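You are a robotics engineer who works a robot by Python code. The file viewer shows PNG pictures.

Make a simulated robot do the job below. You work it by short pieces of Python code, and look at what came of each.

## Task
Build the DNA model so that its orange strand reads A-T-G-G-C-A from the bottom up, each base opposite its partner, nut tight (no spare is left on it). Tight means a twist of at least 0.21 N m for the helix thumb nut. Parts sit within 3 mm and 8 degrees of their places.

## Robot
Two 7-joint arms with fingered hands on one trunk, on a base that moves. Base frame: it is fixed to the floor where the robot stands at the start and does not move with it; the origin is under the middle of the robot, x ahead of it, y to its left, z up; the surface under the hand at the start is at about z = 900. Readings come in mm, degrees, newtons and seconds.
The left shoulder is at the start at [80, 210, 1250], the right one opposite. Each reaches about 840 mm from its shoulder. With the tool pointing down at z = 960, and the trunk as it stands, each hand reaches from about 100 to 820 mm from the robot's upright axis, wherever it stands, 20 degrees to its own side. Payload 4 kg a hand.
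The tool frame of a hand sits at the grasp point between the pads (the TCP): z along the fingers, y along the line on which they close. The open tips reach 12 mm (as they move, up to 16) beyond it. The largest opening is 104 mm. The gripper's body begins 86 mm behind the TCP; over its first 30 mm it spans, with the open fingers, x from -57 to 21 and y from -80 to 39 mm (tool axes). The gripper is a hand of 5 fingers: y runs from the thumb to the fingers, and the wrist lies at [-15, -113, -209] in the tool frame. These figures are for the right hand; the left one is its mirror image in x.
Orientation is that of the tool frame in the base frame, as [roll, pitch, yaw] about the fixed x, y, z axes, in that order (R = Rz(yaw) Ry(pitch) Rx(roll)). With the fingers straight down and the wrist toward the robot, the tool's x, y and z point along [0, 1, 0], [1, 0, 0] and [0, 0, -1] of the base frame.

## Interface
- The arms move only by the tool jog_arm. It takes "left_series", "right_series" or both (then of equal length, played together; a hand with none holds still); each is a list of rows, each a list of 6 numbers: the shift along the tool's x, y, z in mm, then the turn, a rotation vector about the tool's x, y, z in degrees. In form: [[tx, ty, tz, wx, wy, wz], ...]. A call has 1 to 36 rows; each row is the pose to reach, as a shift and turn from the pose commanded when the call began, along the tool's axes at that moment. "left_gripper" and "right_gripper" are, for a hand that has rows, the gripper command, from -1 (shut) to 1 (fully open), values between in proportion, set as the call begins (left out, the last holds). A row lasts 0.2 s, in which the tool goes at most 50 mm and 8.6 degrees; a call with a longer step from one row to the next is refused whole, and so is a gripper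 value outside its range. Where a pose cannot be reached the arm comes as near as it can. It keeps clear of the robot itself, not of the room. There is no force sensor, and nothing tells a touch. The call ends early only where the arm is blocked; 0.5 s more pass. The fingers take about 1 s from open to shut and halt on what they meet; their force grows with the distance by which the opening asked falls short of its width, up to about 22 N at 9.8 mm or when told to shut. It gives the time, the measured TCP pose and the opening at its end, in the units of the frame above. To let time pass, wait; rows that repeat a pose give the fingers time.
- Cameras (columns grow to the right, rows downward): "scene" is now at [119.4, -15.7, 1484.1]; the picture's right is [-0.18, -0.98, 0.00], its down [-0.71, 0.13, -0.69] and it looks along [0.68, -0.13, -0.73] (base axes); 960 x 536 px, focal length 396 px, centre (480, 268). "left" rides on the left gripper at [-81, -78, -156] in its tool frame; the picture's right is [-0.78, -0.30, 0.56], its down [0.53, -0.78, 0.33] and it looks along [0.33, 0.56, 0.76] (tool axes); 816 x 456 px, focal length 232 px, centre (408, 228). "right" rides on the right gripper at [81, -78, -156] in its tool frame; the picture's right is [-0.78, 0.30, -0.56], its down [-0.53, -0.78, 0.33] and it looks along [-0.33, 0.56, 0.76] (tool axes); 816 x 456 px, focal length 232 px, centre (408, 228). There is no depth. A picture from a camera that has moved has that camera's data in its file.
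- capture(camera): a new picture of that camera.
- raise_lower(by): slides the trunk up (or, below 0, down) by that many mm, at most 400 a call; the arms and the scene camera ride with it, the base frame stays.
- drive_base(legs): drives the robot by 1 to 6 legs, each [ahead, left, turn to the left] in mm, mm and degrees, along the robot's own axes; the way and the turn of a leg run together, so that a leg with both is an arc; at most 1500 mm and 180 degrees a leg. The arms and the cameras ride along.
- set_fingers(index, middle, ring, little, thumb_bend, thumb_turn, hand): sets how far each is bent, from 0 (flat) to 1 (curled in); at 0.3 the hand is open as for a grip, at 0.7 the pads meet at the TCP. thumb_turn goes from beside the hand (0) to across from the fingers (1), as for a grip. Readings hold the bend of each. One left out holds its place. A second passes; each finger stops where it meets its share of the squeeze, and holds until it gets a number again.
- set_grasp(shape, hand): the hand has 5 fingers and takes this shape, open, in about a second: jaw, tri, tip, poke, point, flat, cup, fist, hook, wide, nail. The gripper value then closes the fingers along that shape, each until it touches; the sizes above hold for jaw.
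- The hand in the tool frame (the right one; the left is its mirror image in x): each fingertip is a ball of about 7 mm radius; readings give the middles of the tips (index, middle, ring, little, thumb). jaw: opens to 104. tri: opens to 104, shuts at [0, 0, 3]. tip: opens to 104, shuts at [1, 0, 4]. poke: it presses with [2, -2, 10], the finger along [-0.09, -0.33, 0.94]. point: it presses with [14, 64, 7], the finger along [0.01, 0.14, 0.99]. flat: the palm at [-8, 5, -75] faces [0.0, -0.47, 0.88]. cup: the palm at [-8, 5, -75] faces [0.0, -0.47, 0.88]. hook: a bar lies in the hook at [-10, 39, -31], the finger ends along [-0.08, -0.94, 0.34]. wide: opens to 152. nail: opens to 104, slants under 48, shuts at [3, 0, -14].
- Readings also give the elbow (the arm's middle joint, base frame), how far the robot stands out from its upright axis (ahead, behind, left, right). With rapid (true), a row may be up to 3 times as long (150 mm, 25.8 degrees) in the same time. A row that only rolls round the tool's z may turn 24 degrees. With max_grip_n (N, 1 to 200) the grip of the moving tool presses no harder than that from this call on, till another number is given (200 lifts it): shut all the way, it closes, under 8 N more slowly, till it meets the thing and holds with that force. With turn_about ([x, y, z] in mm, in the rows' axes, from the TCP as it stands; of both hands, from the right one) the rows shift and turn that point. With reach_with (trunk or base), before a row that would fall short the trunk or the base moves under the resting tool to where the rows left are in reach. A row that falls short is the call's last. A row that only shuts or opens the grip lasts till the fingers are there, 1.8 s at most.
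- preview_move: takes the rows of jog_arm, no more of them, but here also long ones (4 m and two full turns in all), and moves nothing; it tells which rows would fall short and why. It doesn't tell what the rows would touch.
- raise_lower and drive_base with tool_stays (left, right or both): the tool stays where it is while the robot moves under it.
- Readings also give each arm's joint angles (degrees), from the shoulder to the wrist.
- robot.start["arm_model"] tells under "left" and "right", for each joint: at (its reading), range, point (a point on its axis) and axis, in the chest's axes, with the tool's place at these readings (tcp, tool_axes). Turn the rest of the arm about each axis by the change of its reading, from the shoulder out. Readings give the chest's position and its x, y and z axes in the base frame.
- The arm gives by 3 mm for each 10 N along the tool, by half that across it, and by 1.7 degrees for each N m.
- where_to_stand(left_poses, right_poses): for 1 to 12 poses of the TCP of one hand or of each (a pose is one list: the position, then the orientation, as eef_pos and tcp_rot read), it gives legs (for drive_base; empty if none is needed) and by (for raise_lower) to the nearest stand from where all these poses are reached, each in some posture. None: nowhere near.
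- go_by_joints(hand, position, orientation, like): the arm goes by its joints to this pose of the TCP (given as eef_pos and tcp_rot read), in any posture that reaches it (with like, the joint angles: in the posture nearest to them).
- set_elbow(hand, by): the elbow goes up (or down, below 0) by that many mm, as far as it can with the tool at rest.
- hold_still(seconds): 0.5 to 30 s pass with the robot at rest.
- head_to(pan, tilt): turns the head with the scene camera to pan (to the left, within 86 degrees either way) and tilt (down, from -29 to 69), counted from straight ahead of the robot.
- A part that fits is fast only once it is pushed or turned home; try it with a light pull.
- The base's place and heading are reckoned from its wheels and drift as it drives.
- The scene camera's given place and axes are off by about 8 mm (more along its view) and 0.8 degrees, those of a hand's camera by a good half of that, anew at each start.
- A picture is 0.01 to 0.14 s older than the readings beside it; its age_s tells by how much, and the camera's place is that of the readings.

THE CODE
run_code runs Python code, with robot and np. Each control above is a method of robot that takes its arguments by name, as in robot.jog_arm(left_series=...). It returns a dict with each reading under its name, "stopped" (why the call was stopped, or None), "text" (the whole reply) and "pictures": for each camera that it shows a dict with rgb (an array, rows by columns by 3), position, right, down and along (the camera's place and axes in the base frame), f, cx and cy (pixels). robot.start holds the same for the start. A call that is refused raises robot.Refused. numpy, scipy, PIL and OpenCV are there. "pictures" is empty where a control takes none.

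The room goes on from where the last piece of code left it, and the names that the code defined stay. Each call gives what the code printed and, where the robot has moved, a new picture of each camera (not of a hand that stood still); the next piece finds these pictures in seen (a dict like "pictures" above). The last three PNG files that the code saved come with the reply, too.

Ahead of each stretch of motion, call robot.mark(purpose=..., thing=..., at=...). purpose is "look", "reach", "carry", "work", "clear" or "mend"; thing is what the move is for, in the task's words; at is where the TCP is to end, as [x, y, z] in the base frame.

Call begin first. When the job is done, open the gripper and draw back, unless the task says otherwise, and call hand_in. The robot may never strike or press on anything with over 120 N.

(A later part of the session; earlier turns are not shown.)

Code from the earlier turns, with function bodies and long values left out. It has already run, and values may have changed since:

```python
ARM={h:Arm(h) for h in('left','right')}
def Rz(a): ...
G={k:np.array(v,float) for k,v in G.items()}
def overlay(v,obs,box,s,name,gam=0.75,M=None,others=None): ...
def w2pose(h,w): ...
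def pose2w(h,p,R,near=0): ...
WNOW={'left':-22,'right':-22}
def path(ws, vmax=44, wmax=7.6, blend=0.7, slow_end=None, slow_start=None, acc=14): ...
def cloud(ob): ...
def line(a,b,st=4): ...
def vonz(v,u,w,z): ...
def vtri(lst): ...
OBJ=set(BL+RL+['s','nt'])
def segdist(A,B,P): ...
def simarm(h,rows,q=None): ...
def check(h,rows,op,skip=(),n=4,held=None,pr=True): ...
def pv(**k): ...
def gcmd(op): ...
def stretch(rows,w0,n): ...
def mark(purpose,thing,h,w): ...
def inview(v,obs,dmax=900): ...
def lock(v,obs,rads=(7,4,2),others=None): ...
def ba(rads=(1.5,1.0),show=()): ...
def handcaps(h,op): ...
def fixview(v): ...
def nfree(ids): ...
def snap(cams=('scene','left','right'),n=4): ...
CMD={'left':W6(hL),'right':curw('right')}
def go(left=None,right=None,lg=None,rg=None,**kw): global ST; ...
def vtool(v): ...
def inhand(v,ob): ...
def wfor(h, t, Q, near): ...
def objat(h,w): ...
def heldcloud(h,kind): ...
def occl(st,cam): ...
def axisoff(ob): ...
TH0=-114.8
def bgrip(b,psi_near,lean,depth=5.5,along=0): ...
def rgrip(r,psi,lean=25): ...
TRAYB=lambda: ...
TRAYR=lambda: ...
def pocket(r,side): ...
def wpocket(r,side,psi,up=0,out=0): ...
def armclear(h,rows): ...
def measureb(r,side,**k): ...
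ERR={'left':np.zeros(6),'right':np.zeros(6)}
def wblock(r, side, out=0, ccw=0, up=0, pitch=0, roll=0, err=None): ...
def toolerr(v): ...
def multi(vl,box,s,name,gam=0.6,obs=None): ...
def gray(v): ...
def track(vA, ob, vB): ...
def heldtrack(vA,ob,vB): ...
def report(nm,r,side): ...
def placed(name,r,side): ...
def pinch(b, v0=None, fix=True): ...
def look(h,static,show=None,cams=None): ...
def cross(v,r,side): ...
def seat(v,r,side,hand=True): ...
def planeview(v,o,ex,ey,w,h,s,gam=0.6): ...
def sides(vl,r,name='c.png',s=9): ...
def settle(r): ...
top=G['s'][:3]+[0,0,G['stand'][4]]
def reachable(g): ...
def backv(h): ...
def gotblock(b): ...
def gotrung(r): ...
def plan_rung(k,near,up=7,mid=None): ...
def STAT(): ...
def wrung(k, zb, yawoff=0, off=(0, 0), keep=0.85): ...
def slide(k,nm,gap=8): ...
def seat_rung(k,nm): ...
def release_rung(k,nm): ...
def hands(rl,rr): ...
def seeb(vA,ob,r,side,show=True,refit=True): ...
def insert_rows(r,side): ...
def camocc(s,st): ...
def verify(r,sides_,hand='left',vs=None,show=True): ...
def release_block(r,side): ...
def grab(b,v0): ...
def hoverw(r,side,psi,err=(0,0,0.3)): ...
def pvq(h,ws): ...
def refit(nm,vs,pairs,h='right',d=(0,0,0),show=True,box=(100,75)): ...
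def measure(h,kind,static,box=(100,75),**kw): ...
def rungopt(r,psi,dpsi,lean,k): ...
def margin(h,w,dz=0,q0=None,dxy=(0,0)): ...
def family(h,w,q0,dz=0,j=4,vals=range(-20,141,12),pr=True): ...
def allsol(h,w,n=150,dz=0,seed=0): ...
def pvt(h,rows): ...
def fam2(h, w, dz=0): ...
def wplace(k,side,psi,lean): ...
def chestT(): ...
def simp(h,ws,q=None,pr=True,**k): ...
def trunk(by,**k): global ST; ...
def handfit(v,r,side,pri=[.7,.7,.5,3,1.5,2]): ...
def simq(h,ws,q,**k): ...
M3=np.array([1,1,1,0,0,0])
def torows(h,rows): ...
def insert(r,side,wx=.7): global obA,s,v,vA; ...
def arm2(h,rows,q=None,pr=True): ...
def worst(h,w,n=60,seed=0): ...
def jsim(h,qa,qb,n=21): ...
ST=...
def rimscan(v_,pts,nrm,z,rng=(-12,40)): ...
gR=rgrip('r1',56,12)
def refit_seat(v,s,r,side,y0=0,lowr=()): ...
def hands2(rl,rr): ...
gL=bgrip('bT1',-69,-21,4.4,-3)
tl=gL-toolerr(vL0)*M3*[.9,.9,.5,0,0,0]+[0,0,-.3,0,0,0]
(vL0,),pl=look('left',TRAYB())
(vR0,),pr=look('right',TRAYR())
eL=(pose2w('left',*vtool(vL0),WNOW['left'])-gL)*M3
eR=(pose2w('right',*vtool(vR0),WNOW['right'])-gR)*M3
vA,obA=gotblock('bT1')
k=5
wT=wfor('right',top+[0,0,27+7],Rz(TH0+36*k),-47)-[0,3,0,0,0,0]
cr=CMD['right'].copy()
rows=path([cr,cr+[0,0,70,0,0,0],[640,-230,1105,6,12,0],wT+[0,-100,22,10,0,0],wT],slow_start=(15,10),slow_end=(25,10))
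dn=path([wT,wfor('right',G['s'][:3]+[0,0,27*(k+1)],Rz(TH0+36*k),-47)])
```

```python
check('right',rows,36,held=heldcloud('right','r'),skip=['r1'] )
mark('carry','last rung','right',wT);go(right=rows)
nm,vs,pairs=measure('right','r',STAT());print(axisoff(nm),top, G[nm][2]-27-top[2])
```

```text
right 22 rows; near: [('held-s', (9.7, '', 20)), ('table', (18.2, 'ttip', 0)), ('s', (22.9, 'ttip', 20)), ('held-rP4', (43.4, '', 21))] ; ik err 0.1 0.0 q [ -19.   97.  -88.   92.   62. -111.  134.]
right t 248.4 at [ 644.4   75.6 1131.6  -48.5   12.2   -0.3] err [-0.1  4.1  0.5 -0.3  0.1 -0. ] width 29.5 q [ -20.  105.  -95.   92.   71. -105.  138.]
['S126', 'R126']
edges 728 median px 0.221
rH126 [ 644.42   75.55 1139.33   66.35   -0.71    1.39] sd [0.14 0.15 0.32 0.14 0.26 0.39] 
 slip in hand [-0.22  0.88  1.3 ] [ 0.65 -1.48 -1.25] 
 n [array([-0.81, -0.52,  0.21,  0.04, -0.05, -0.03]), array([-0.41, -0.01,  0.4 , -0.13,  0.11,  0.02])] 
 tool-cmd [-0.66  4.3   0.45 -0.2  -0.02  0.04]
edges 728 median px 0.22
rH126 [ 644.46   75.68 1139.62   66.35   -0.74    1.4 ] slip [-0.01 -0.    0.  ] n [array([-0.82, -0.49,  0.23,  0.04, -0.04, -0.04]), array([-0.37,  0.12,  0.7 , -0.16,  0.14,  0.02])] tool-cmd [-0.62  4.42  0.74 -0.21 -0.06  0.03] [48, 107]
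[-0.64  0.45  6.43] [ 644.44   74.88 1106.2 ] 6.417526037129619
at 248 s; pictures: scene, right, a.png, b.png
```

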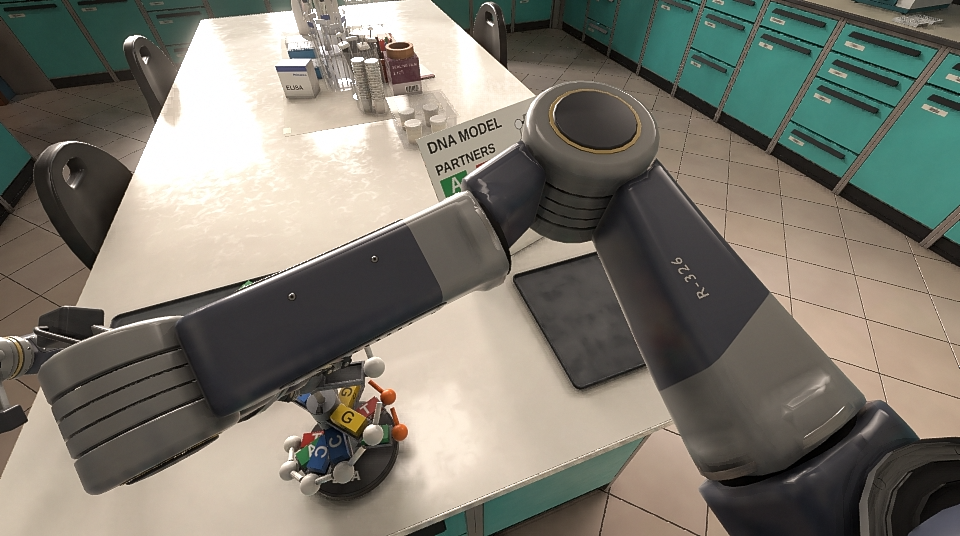

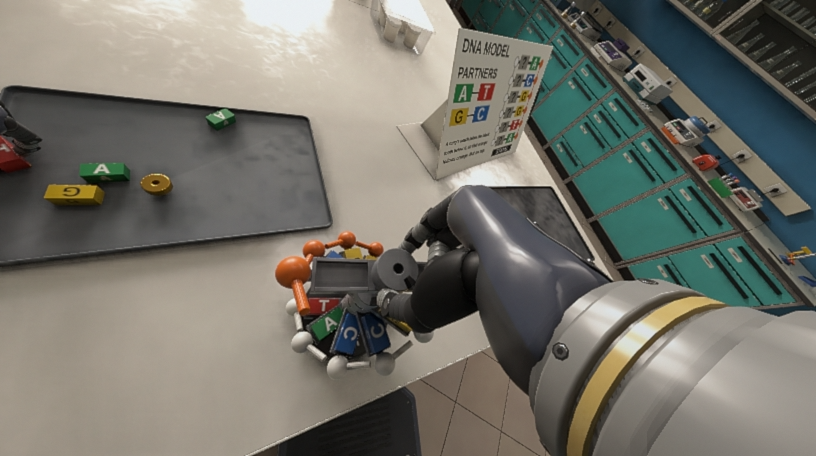

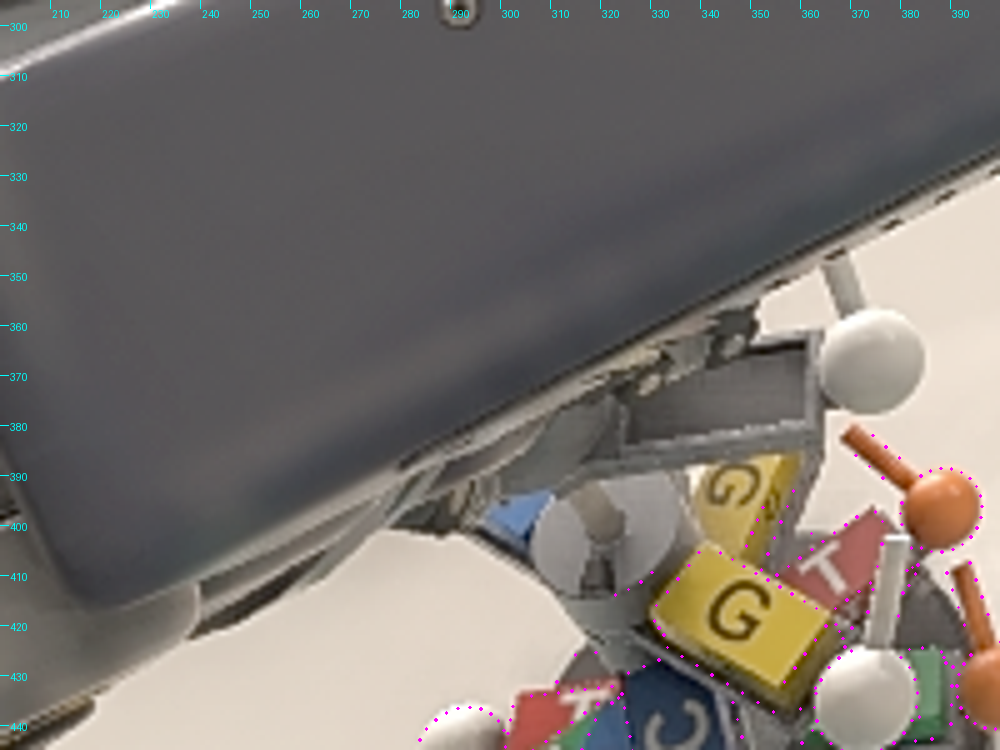

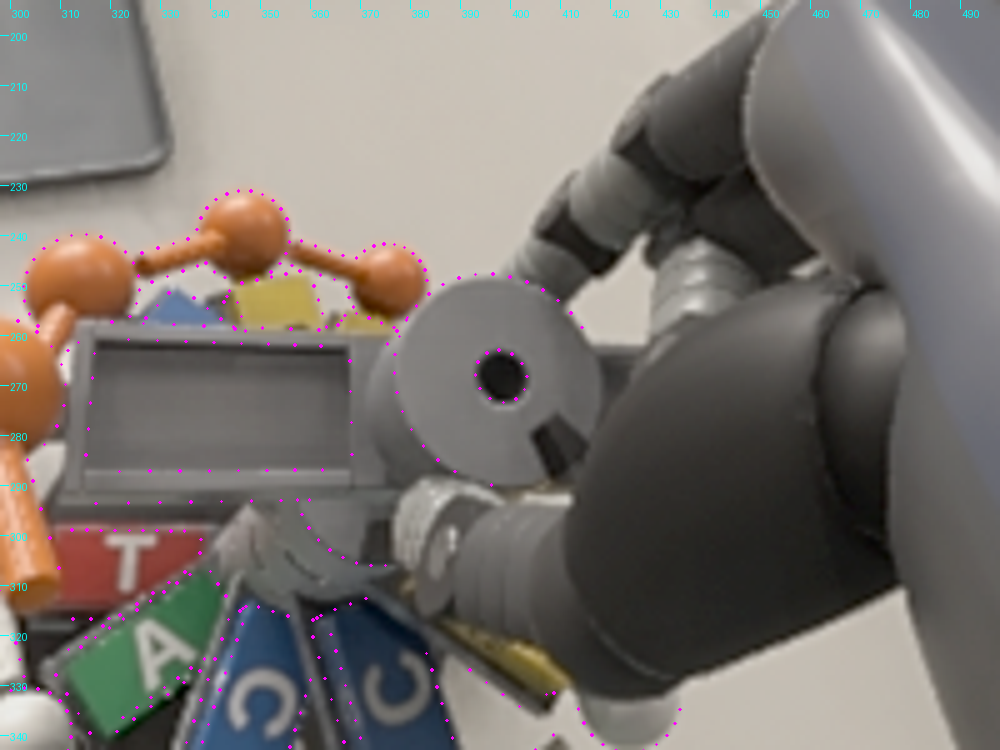

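```python
ERR['right']=toolerr(vs[1])
rows=[wrung(k,top[2]+z,keep=.95) for z in(5.5,4,2.5,.5,-2,-5,-8)]
print(np.round(np.array(rows)-CMD['right'],1)[[0,-1]]);print(pvt('right',rows),max(x[1] for x in simarm('right',rows)))
mark('carry','last rung','right',rows[-1]);go(right=rows)
nm,vs,pairs=measure('right','r',STAT());print(axisoff(nm), G[nm][2]-27-top[2])
```

```text
[[  0.1  -0.5  -0.9  -1.2   1.5  -0.4]
 [  0.1  -0.5 -14.4  -1.2   1.5  -0.4]]
({'every row is in reach': ''}, 7) 0.0137357224473318
right t 250.1 at [ 646.6   75.8 1117.4  -49.3   13.6   -0.6] err [ 1.9  4.7  0.8  0.  -0.   0. ] width 29.5 q [ -20.  103.  -96.   93.   68. -104.  141.]
['S127', 'R127']
edges 711 median px 0.229
rH127 [ 645.18   74.89 1124.78   66.09   -0.36   -0.18] sd [0.13 0.14 0.32 0.14 0.28 0.38] 
 slip in hand [-0.09 -0.03 -0.  ] [-0.26 -0.08 -0.66] 
 n [array([-1.03, -0.42,  0.35,  0.04, -0.05, -0.04]), array([-1.51, -0.41,  0.33, -0.07,  0.1 ,  0.03])] 
 tool-cmd [ 0.24  4.25  0.3   0.11 -0.08  0.04]
edges 712 median px 0.225
rH127 [ 645.08   74.85 1124.72   66.09   -0.36   -0.2 ] slip [-0.    0.    0.01] n [array([-1.03, -0.42,  0.35,  0.04, -0.05, -0.04]), array([-1.62, -0.45,  0.29, -0.07,  0.09,  0.03])] tool-cmd [ 0.14  4.22  0.26  0.11 -0.06  0.03] [47, 106]
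[ 0.73 -0.19 -8.48] -8.47874792659104
at 250 s; pictures: scene, right, a.png, b.png
```

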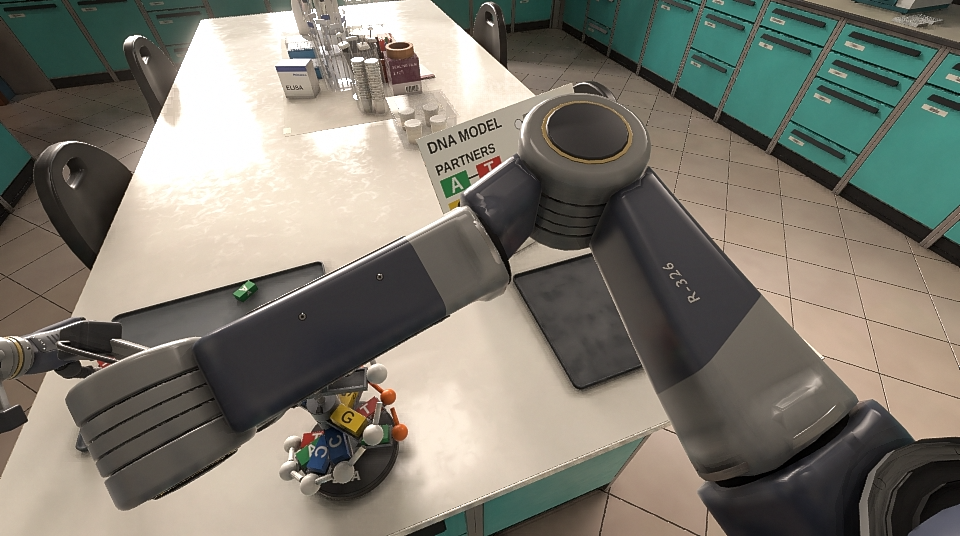

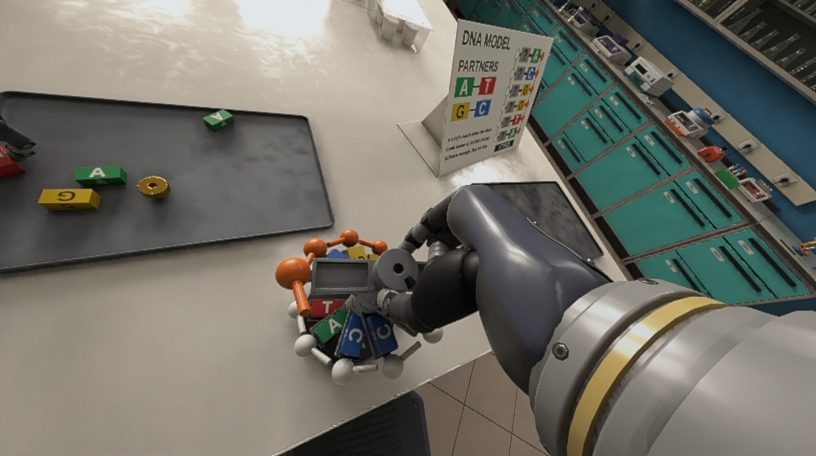

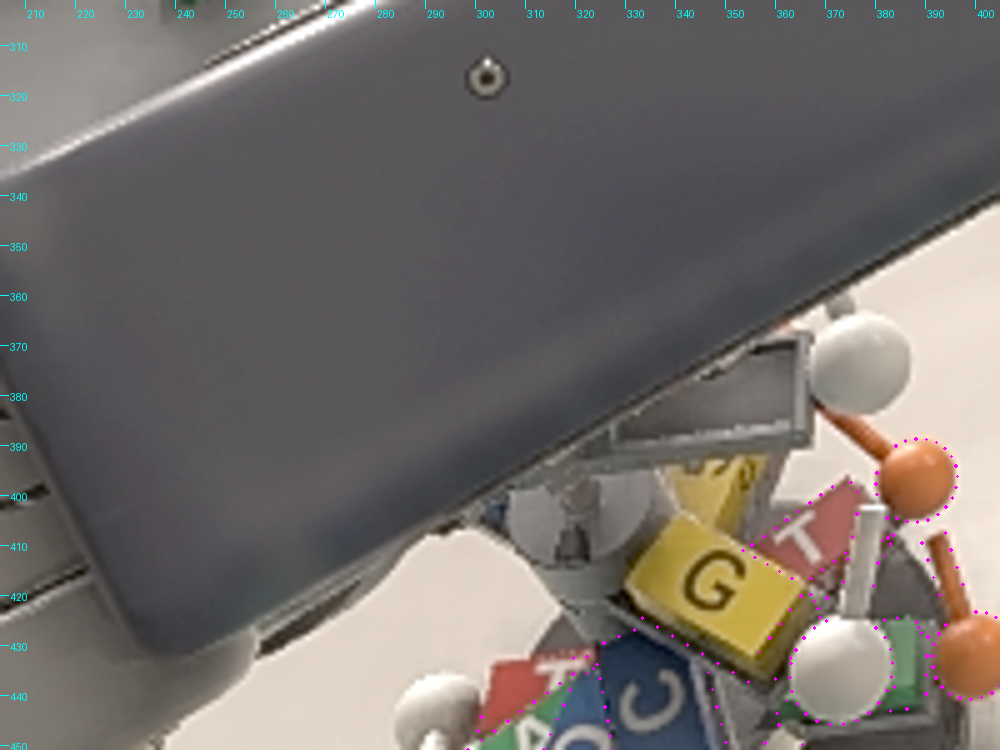

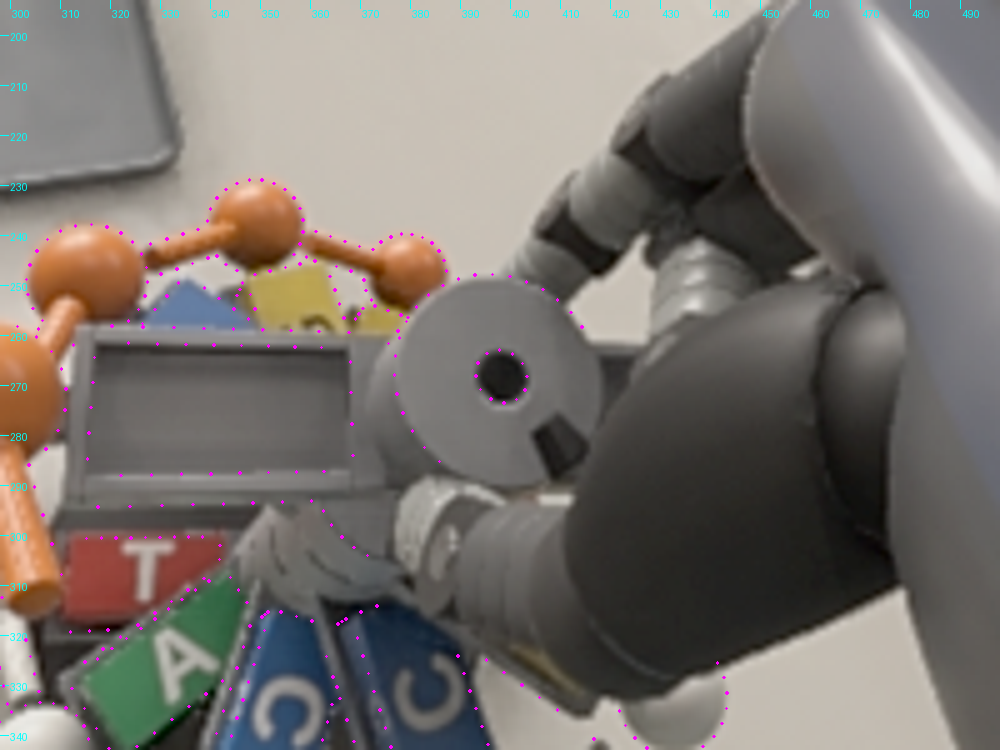

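```python
ERR['right']=toolerr(vs[1]);nm=slide(k,nm)
```

```text
right t 251.4 at [ 643.    74.9 1090.5  -50.5   13.9   -0.4] err [-1.2  3.9  0.4 -0.2  0.3  0.2] width 29.1 q [ -21.  100.  -99.   93.   66. -103.  144.]
['S128', 'R128']
edges 650 median px 0.182
rH128 [ 644.67   74.79 1098.6    64.74   -0.32    0.54] sd [0.14 0.12 0.31 0.13 0.26 0.39] 
 slip in hand [0.17 0.58 0.34] [ 0.29 -0.82  0.36] 
 n [array([-0.52, -0.26, -0.11, -0.01, -0.04,  0.03]), array([ 0.23,  0.03,  0.92, -0.02, -0.02,  0.  ])] 
 tool-cmd [-0.3   4.6   0.93 -0.06  0.22  0.16]
edges 652 median px 0.185
rH128 [ 644.74   74.8  1098.65   64.77   -0.25    0.66] slip [0.01 0.08 0.1 ] n [array([-0.52, -0.26, -0.1 , -0.01, -0.04,  0.03]), array([ 0.22,  0.08,  1.06, -0.04, -0.01, -0.  ])] tool-cmd [-0.31  4.65  1.07 -0.06  0.2   0.16] [47, 98]
above seat 7.69 off axis [ 0.3  -0.07] yaw off -0.43
at 251 s; pictures: scene, right, a.png, b.png
```

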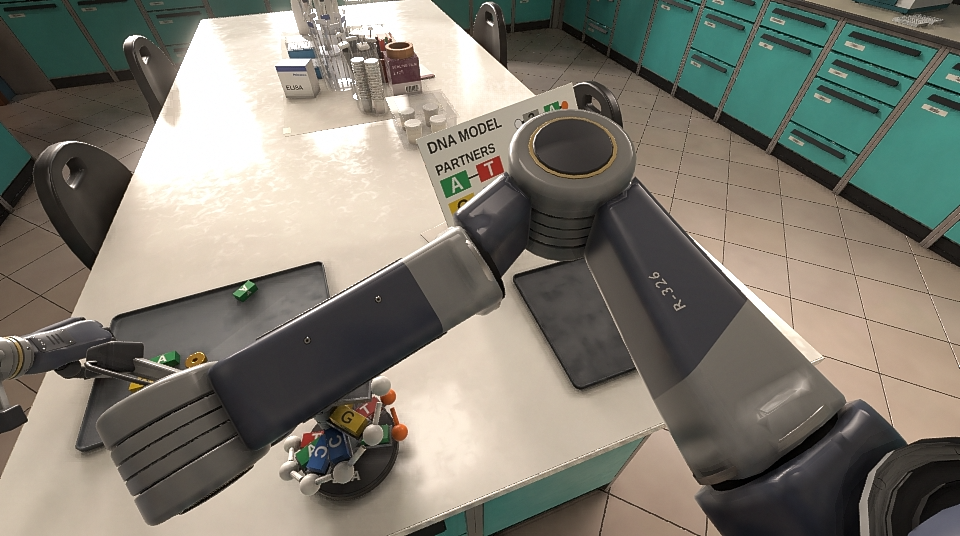

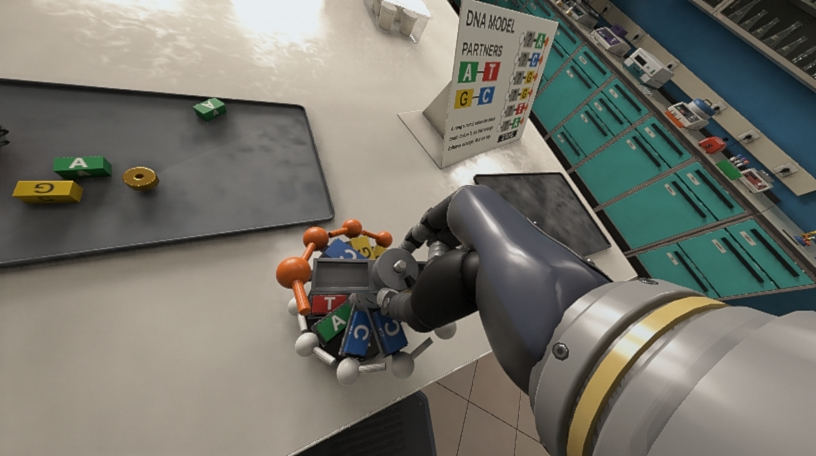

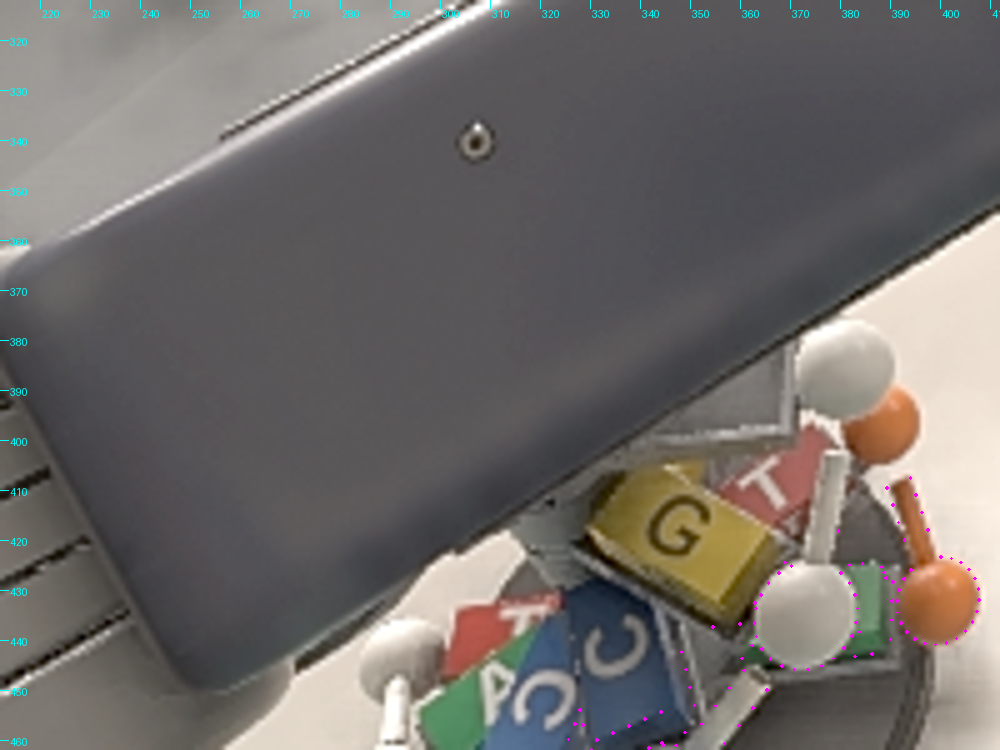

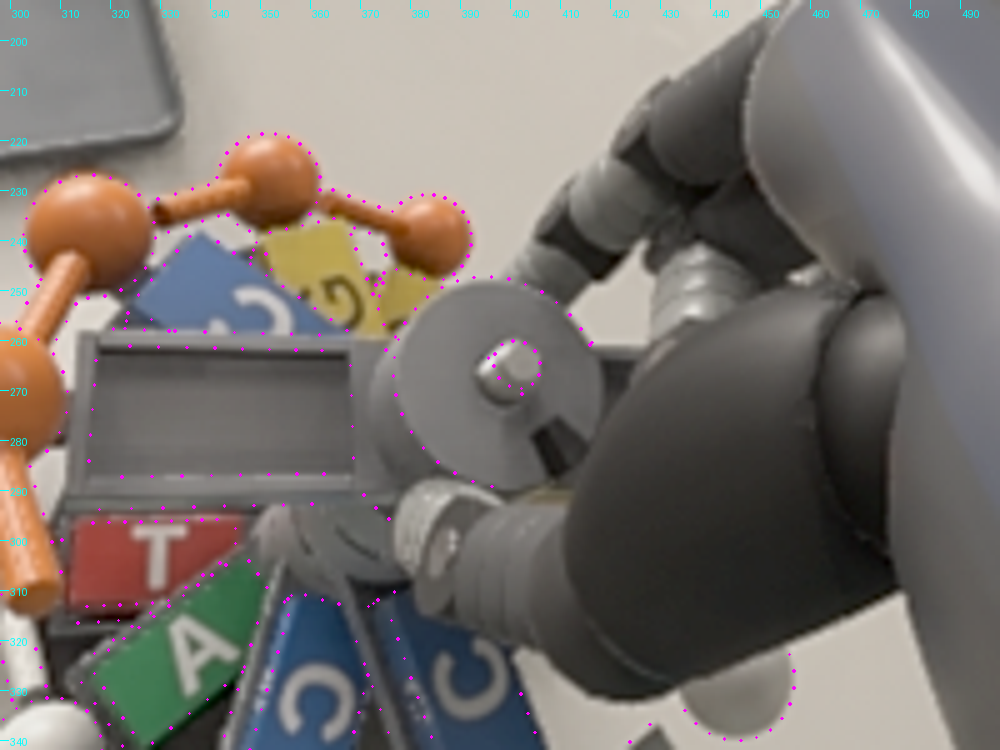

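```python
nm=seat_rung(k,nm)
```

```text
right t 252.5 at [ 646.9   74.5 1083.2  -49.9   13.8   -0.5] err [ 2.7  3.5  2.1 -0.4  0.2  0.1] width 29.1 q [ -21.   99. -100.   93.   65. -102.  144.]
['S129', 'R129']
edges 650 median px 0.171
rH129 [ 645.51   74.56 1089.99   65.63   -0.41    0.75] sd [0.14 0.12 0.32 0.14 0.27 0.43] 
 slip in hand [-0.07  0.12  0.18] [-0.02 -0.08 -0.35] 
 n [array([-0.5 , -0.3 , -0.04, -0.01, -0.04,  0.04]), array([-1.38,  0.63, -0.04,  0.01,  0.13,  0.09])] 
 tool-cmd [ 0.38  4.51  1.61 -0.31  0.12  0.22]
edges 652 median px 0.171
rH129 [ 645.5    74.58 1090.04   65.63   -0.41    0.76] slip [0.   0.01 0.  ] n [array([-0.51, -0.3 , -0.04, -0.01, -0.04,  0.04]), array([-1.4 ,  0.66,  0.  ,  0.  ,  0.13,  0.09])] tool-cmd [ 0.36  4.53  1.65 -0.31  0.11  0.21] [48, 97]
above seat -0.92 off axis [ 1.06 -0.3 ] yaw off 0.43
at 252 s; pictures: scene, right, a.png, b.png
```

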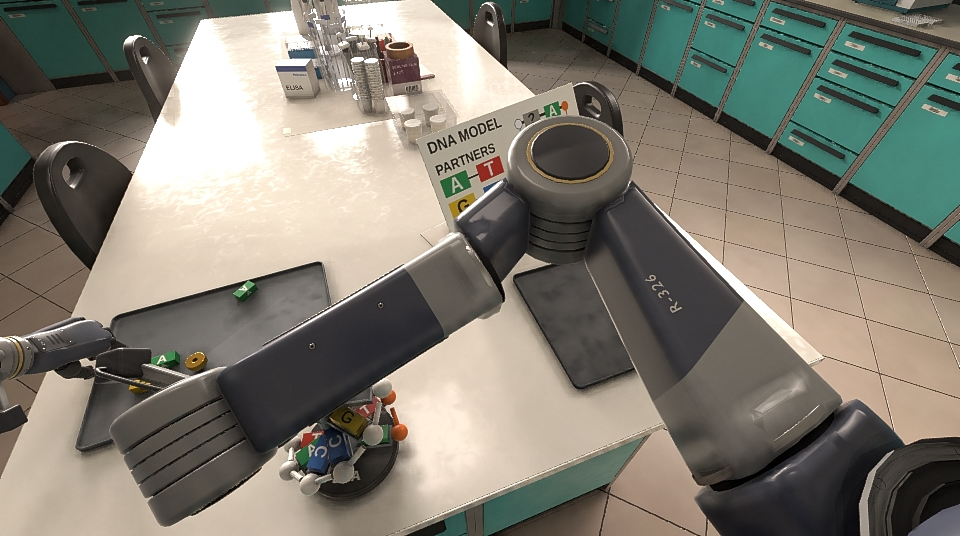

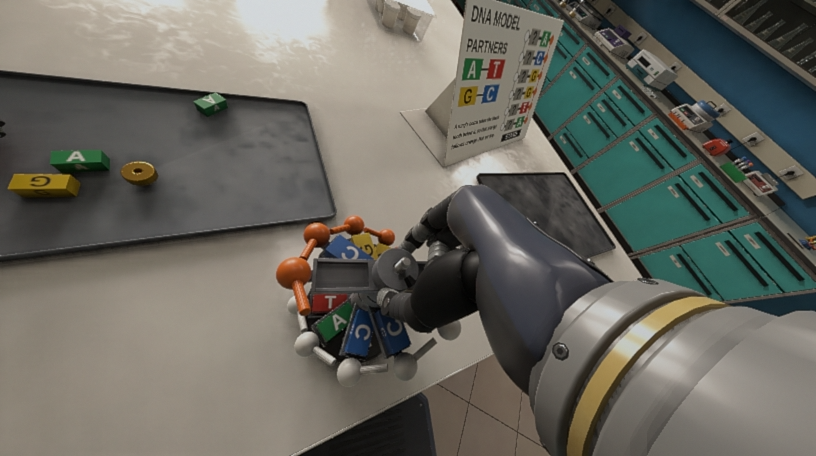

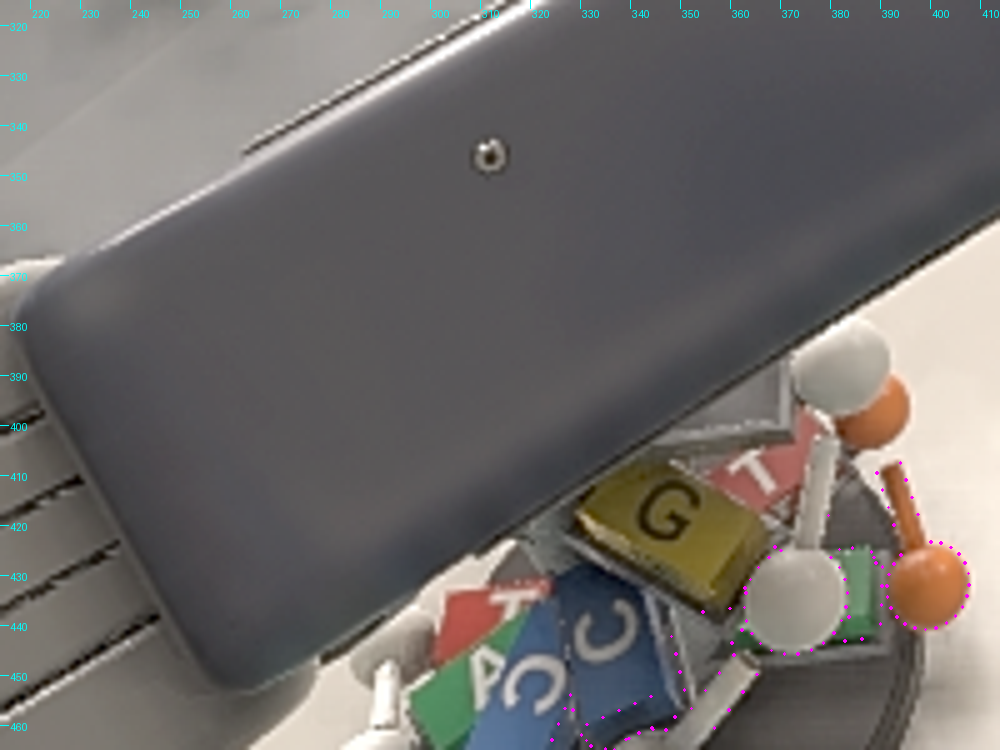

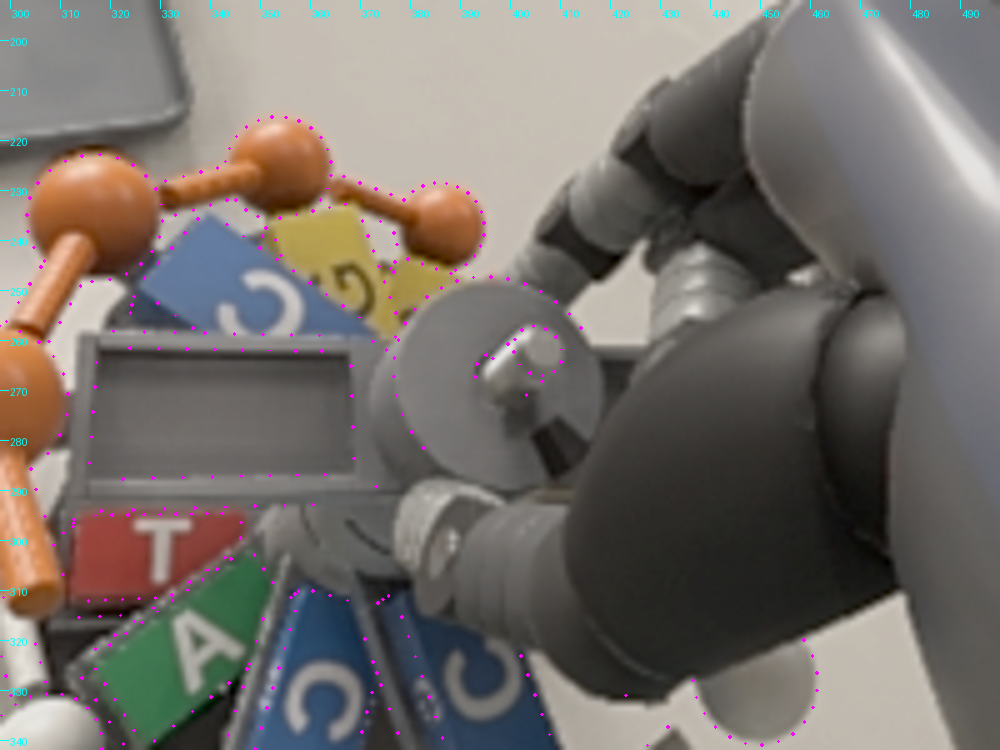

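```python
release_rung(k,nm)
r='rP5';side='w'
G[r][3]=65.6
cR=CMD['right'].copy();b_=backv('right')
wsR=[cR,cR+b_*55,[640,-60,1175,-25,12,0],[640,-230,1120,10,10,0]]
rR=path(wsR,slow_start=(15,12));check('right',rR,50);print(pvt('right',rR),arm2('right',rR,pr=False))
c=CMD['left'].copy();print(c)
wP=hoverw(r,side,-25,err=(-1,0.5,0.5));ln=wP[4]
wsL=[c,c+[0,0,60,0,0,0],[800,160,1125,-45,ln,0],[690,20,1140,-30,ln,0],wP+[3,-5,38,0,0,0],wP]
rL=path(wsL,slow_start=(12,10),slow_end=(15,10));check('left',rL,22,held=heldcloud('left','b'),skip=[o for o in OBJ if o=='bT1'],n=6);print(pvt('left',rL),arm2('left',rL,pr=False))
simq('left',wsL,np.array(ST['left_joint angles']))
hands(rL,rR);print(OBJ)
```

```text
right t 254.0 at [ 644.5   74.3 1081.3  -49.9   13.8   -0.5] err [ 0.3  3.3  0.2 -0.4  0.2  0.1] width 49.7 q [ -21.   99. -100.   93.   65. -102.  144.]
right 13 rows; near: [('rP5', (4.5, 'ttip', 0)), ('s', (12.1, 'mid', 0)), ('rP4', (16.7, 'ttip', 0)), ('bP4w', (29.4, 'ttip', 0))] ; ik err 0.1 0.0 q [ 58.  89. -82. 105.  90. -60.  19.]
({'every row is in reach': ''}, 13) [164.65 320.43]
[1003.64  384.44  914.92  -69.59  -21.      0.  ]
hover [ 627.36   32.74 1087.67  -22.99  -25.49   -0.44]
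left 20 rows; near: [('held-trayL', (2.1, '', 0)), ('rP5', (3.3, 'idx', 19)), ('held-rP5', (3.6, '', 19)), ('trayL', (5.5, 'ttip', 0)), ('table', (10.6, 'itip', 0)), ('held-rP4', (11.0, '', 19))] ; ik err 0.1 0.0 q [  14.   98.  -96.  122.   62. -113.   94.]
({'left hand would fall short': 'row 15, 16, 17, 18, 19, 20 (row 15: the arm would meet the other arm; short by 24.0 mm and 2.0 degrees; the last pose is in reach with the trunk moved by 100.0 mm; with reach_with the robot looks for a place from which the rows are in reach)'}, 20) [150.22 162.64]
  n 18 err 0.1 marg 1.2 min|q6| 55 max step 17 end [  14.   98.  -96.  122.   62. -113.   94.] [ 697.  220. 1335.]
hand to hand [182 191 213 266 309 315 301 285 270 258 241 214 175 130  88  64  73  84  91  96]
{'bP1o', 'nt', 'rP5', 'rP2', 'rP4', 'bP4o', 'rP0', 'bA4', 'bA2', 'bP3o', 'bG1', 's', 'bP2w', 'bP2o', 'bP3w', 'bP4w', 'rP1', 'bP1w', 'bP0o', 'bP0w', 'rP3'}
at 254 s; pictures: scene, right
```

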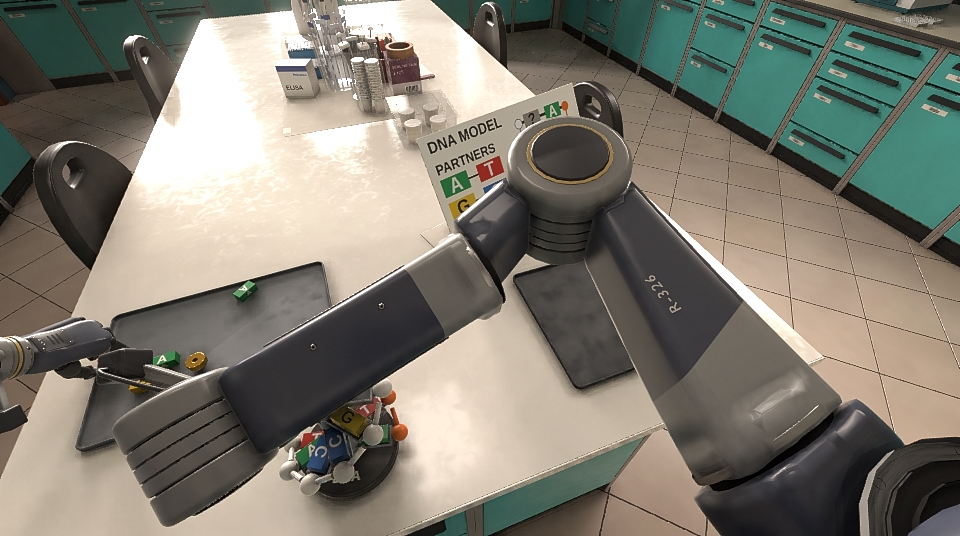

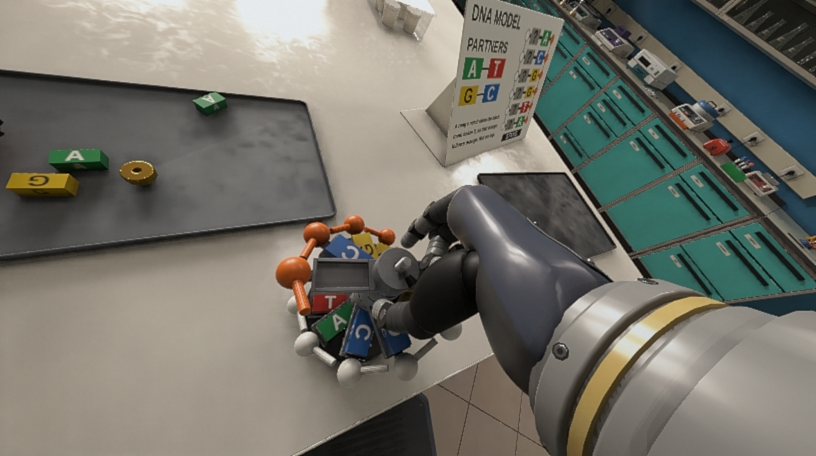

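```python
wsR=[cR,cR+b_*55,[630,-60,1175,-25,12,0],[600,-270,1120,20,10,0]]
rR=path(wsR,slow_start=(15,12));check('right',rR,50);print(pvt('right',rR),arm2('right',rR,pr=False))
wM=[800,160,1125,-45,ln,0]
rL=path([c,c+[0,0,60,0,0,0],wM],slow_start=(12,10));print(pvt('left',rL));check('left',rL,22,held=heldcloud('left','b'),n=6)
hands(rL,rR)
q_=simq('left',[c,c+[0,0,60,0,0,0],wM],np.array(ST['left_joint angles']))
simq('left',[wM,[690,20,1140,-30,ln,0],wP+[3,-5,38,0,0,0],wP],q_)
print(ARM['left'].rng)
```

```text
right 14 rows; near: [('rP5', (4.6, 'ttip', 0)), ('s', (12.3, 'mid', 0)), ('rP4', (16.9, 'ttip', 0)), ('bP4w', (29.6, 'ttip', 0))] ; ik err 0.1 0.0 q [ 66.  85. -78. 103. 100. -67.  -4.]
({'every row is in reach': ''}, 14) [164.93 295.34]
({'every row is in reach': ''}, 13)
left 13 rows; near: [('held-trayL', (2.1, '', 0)), ('trayL', (5.4, 'ttip', 0)), ('table', (10.5, 'itip', 0)), ('bA2', (35.2, 'idx', 0)), ('held-bA2', (49.2, '', 0)), ('held-bG1', (50.3, '', 0))] ; ik err 0.1 0.0 q [ 68.  84. -78. 118.  54. -78.  18.]
hand to hand [182 191 215 270 316 329 317 305 293 284 287 299 312 321]
  n 12 err 0.1 marg 22.6 min|q6| 55 max step 17 end [ 68.  84. -78. 118.  54. -78.  18.] [ 595.  470. 1258.]
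  n 9 err 0.0 marg 1.2 min|q6| 80 max step 16 end [  14.   98.  -96.  122.   62. -113.   94.] [ 697.  220. 1335.]
[[-107.  107.]
 [ -66.  124.]
 [-147.  147.]
 [   2.  147.]
 [-164.  164.]
 [-115.  115.]
 [-172.  172.]]
at 254 s; pictures: scene
```

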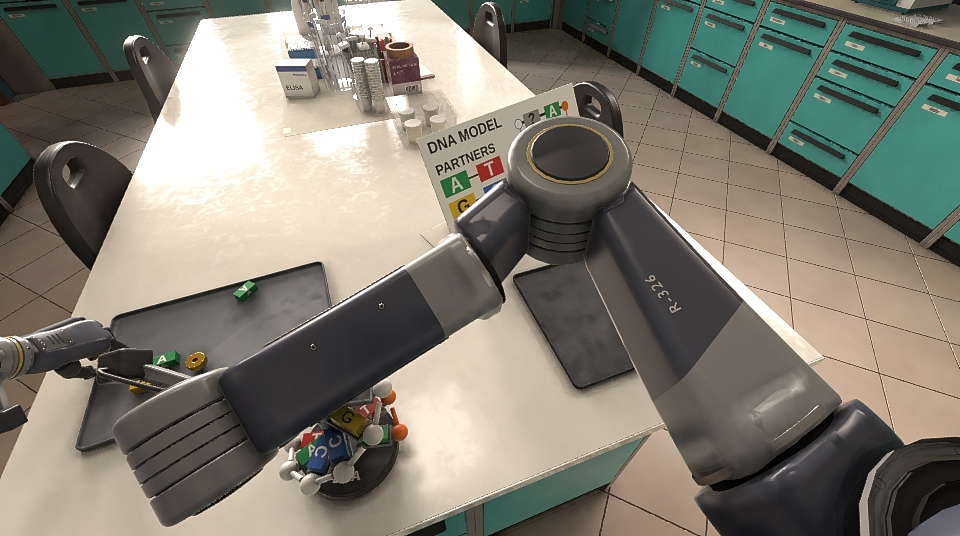

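```python
mark('clear','rung','right',rR[-1]);go(left=rL,right=rR)
vs=verify('rP5','',hand=None)
wP=hoverw(r,side,-25,err=(-1,0.5,0.5));ln=wP[4]
c=CMD['left'].copy()
wsL=[c,[690,20,1140,-30,ln,0],wP+[3,-5,38,0,0,0],wP]
rL=path(wsL,slow_end=(15,10));check('left',rL,22,held=heldcloud('left','b'),n=6);print(pvt('left',rL),arm2('left',rL,pr=False))
simq('left',wsL,np.array(ST['left_joint angles']));hands(rL,[CMD['right']])
```

```text
left t 257.8 at [ 801.8  158.6 1122.9  -45.3  -25.4    0.1] err [ 1.8 -1.4 -2.1 -0.3  0.1  0.1] width 15.9 q [ 68.  84. -78. 118.  54. -78.  18.]
right t 257.8 at [ 600.2 -266.8 1122.5   19.9   10.2   -0.2] err [ 0.2  3.2  2.5 -0.1  0.2 -0.2] width 49.8 q [ 66.  84. -76. 104.  99. -68.  -3.]
['S130']
rP5 off axis/height [ 0.57 -0.06  0.46] yaw-nominal 0.29 tilt [0.1  0.61]
hover [ 627.56   32.74 1087.67  -23.1   -25.49   -0.44]
left 10 rows; near: [('rP5', (3.3, 'idx', 9)), ('held-rP5', (3.6, '', 9)), ('held-rP4', (11.2, '', 9)), ('held-s', (17.5, '', 9)), ('held-bP4w', (20.3, '', 9)), ('bP4w', (22.7, 'ttip', 9))] ; ik err 0.1 0.0 q [  15.   98.  -95.  123.   62. -113.   94.]
({'every row is in reach': ''}, 10) [149.9 292.7]
  n 9 err 0.0 marg 1.2 min|q6| 80 max step 16 end [  15.   98.  -96.  123.   62. -113.   94.] [ 696.  222. 1334.]
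hand to hand [311 286 246 198 151 117 116 123 129 133]
at 258 s; pictures: scene, right, left, b.png
```

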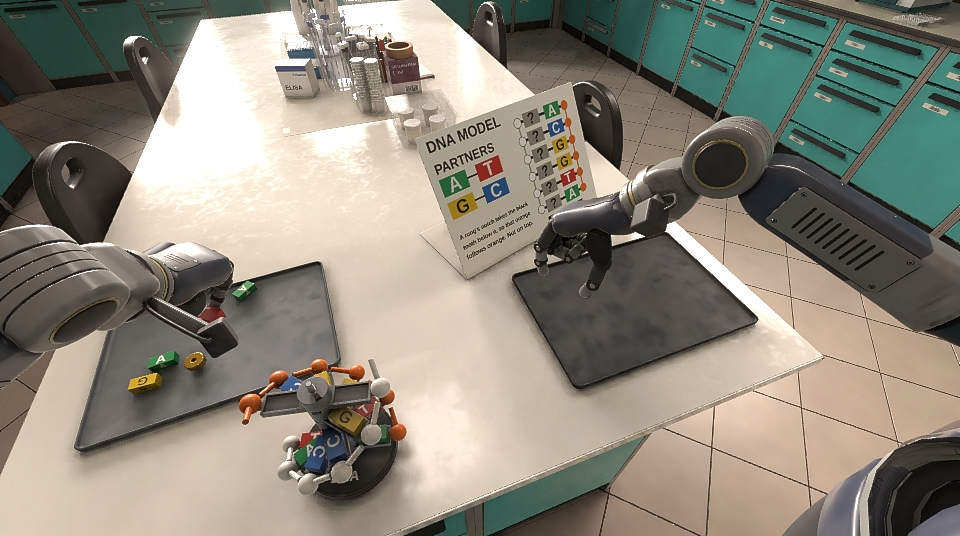

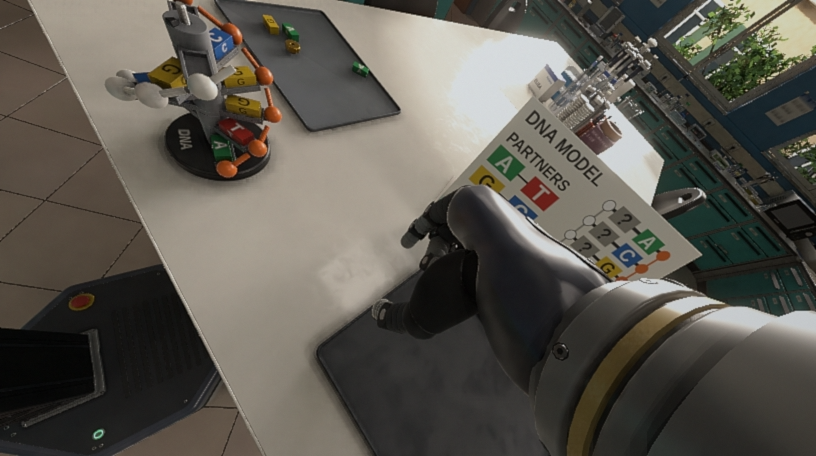

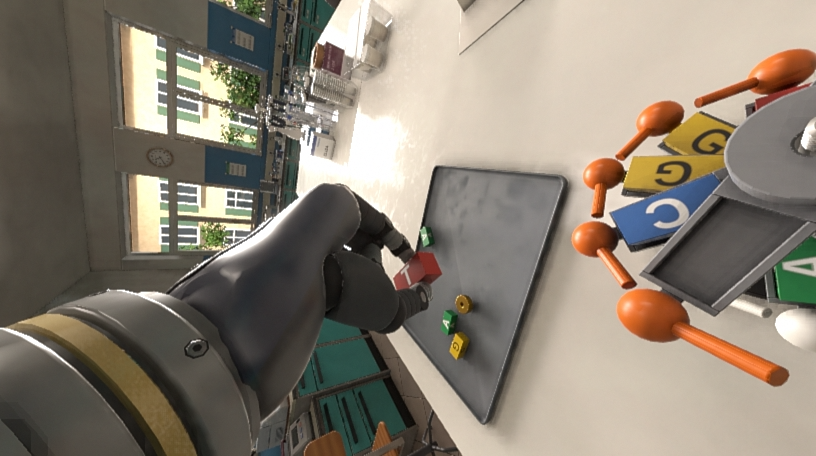

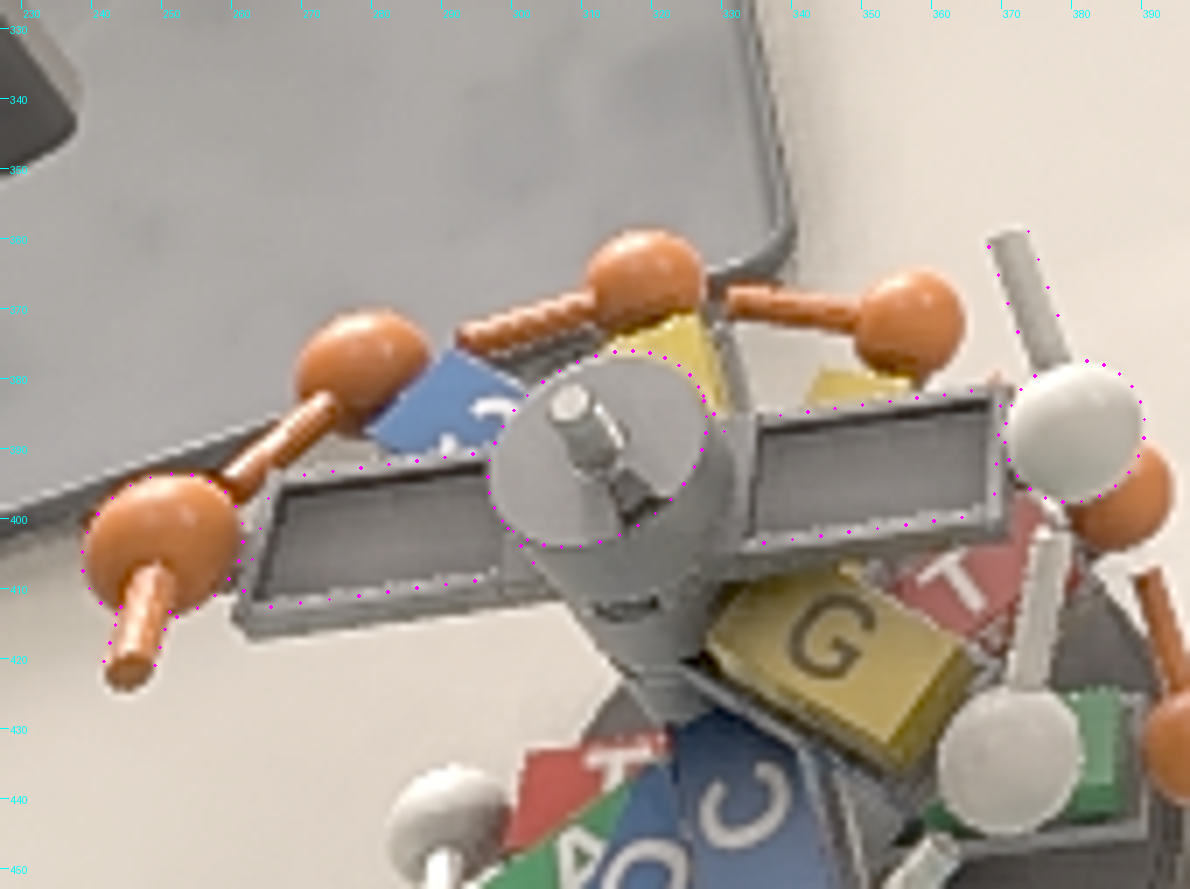

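```python
print(handcaps('left',22)[3])
P=np.vstack([cloud(o) for o in OBJ if o=='s' or o[:2]=='rP'])
for w in [c]+list(rL):
    p,R=w2pose('left',w);cp=p+R@[-83,-80,-160];print(w.round(),cp.round(),np.linalg.norm(P-cp,axis=1).min().round())
```

```text
['itip', 'idx', 'idx', 'ttip', 'thumb', 'thumb', 'mid', 'mid', 'mid', 'ring', 'ring', 'ring', 'lit', 'lit', 'lit', 'palm', 'palm', 'palm', 'wrist', 'cam', 'brk']
[ 800.  160. 1125.  -45.  -25.    0.] [ 641.  114. 1237.] 136.0
[ 795.  153. 1126.  -44.  -25.    0.] [ 637.  105. 1238.] 135.0
[ 781.  136. 1128.  -42.  -25.    0.] [ 625.   83. 1240.] 135.0
[ 759.  108. 1131.  -39.  -25.    0.] [ 606.   47. 1243.] 143.0
[ 733.   75. 1134.  -36.  -25.   -0.] [ 584.    4. 1246.] 160.0
[ 704.   43. 1137.  -32.  -25.   -0.] [ 560.  -38. 1249.] 174.0
[ 667.   24. 1134.  -27.  -25.   -0.] [ 530.  -68. 1246.] 191.0
[ 637.   28. 1122.  -24.  -25.   -0.] [ 505.  -72. 1234.] 194.0
[ 629.   30. 1105.  -23.  -25.   -0.] [ 498.  -71. 1217.] 185.0
[ 628.   32. 1095.  -23.  -25.   -0.] [ 497.  -70. 1207.] 178.0
[ 628.   33. 1088.  -23.  -25.   -0.] [ 497.  -69. 1199.] 173.0
at 258 s; pictures: none, as the robot has not moved
```

```python
mark('carry','base T','left',wP);go(left=rL)
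v=seeb(vA,obA,r,side); s=cross(v,r,side)
```

```text
left t 260.7 at [ 628.8   32.  1086.3  -23.2  -25.6   -0.3] err [ 1.2 -0.7 -1.3 -0.1 -0.1  0.2] width 17.8 q [  13.  108. -102.  123.   69. -103.   99.]
['L131']
letter shift px [-0.56 -1.45] turn -2.16 scale -0.093 match 0.904 -> tool [-0.04  1.24 -0.18]
n [-0.34 -0.13  0.82 -0.02 -0.12 -0.05] tool-cmd [ 0.64 -0.96 -0.83 -0.19  0.06  0.02] rung [ 0.13 -0.01] 0.27
bH bottom off pocket (out, ccw, up) [0.98 3.52 8.32] yaw -0.17 roll,pitch 0.01 4.94
['S132']
edges 25 median px 0.216
[25] [0.45 0.35 0.43 0.74 0.72 0.75]
bX bottom off pocket (out, ccw, up) [1.17 3.72 8.38] yaw 0.16 roll,pitch 0.71 4.42
at 261 s; pictures: scene, left, a.png, b.png
```

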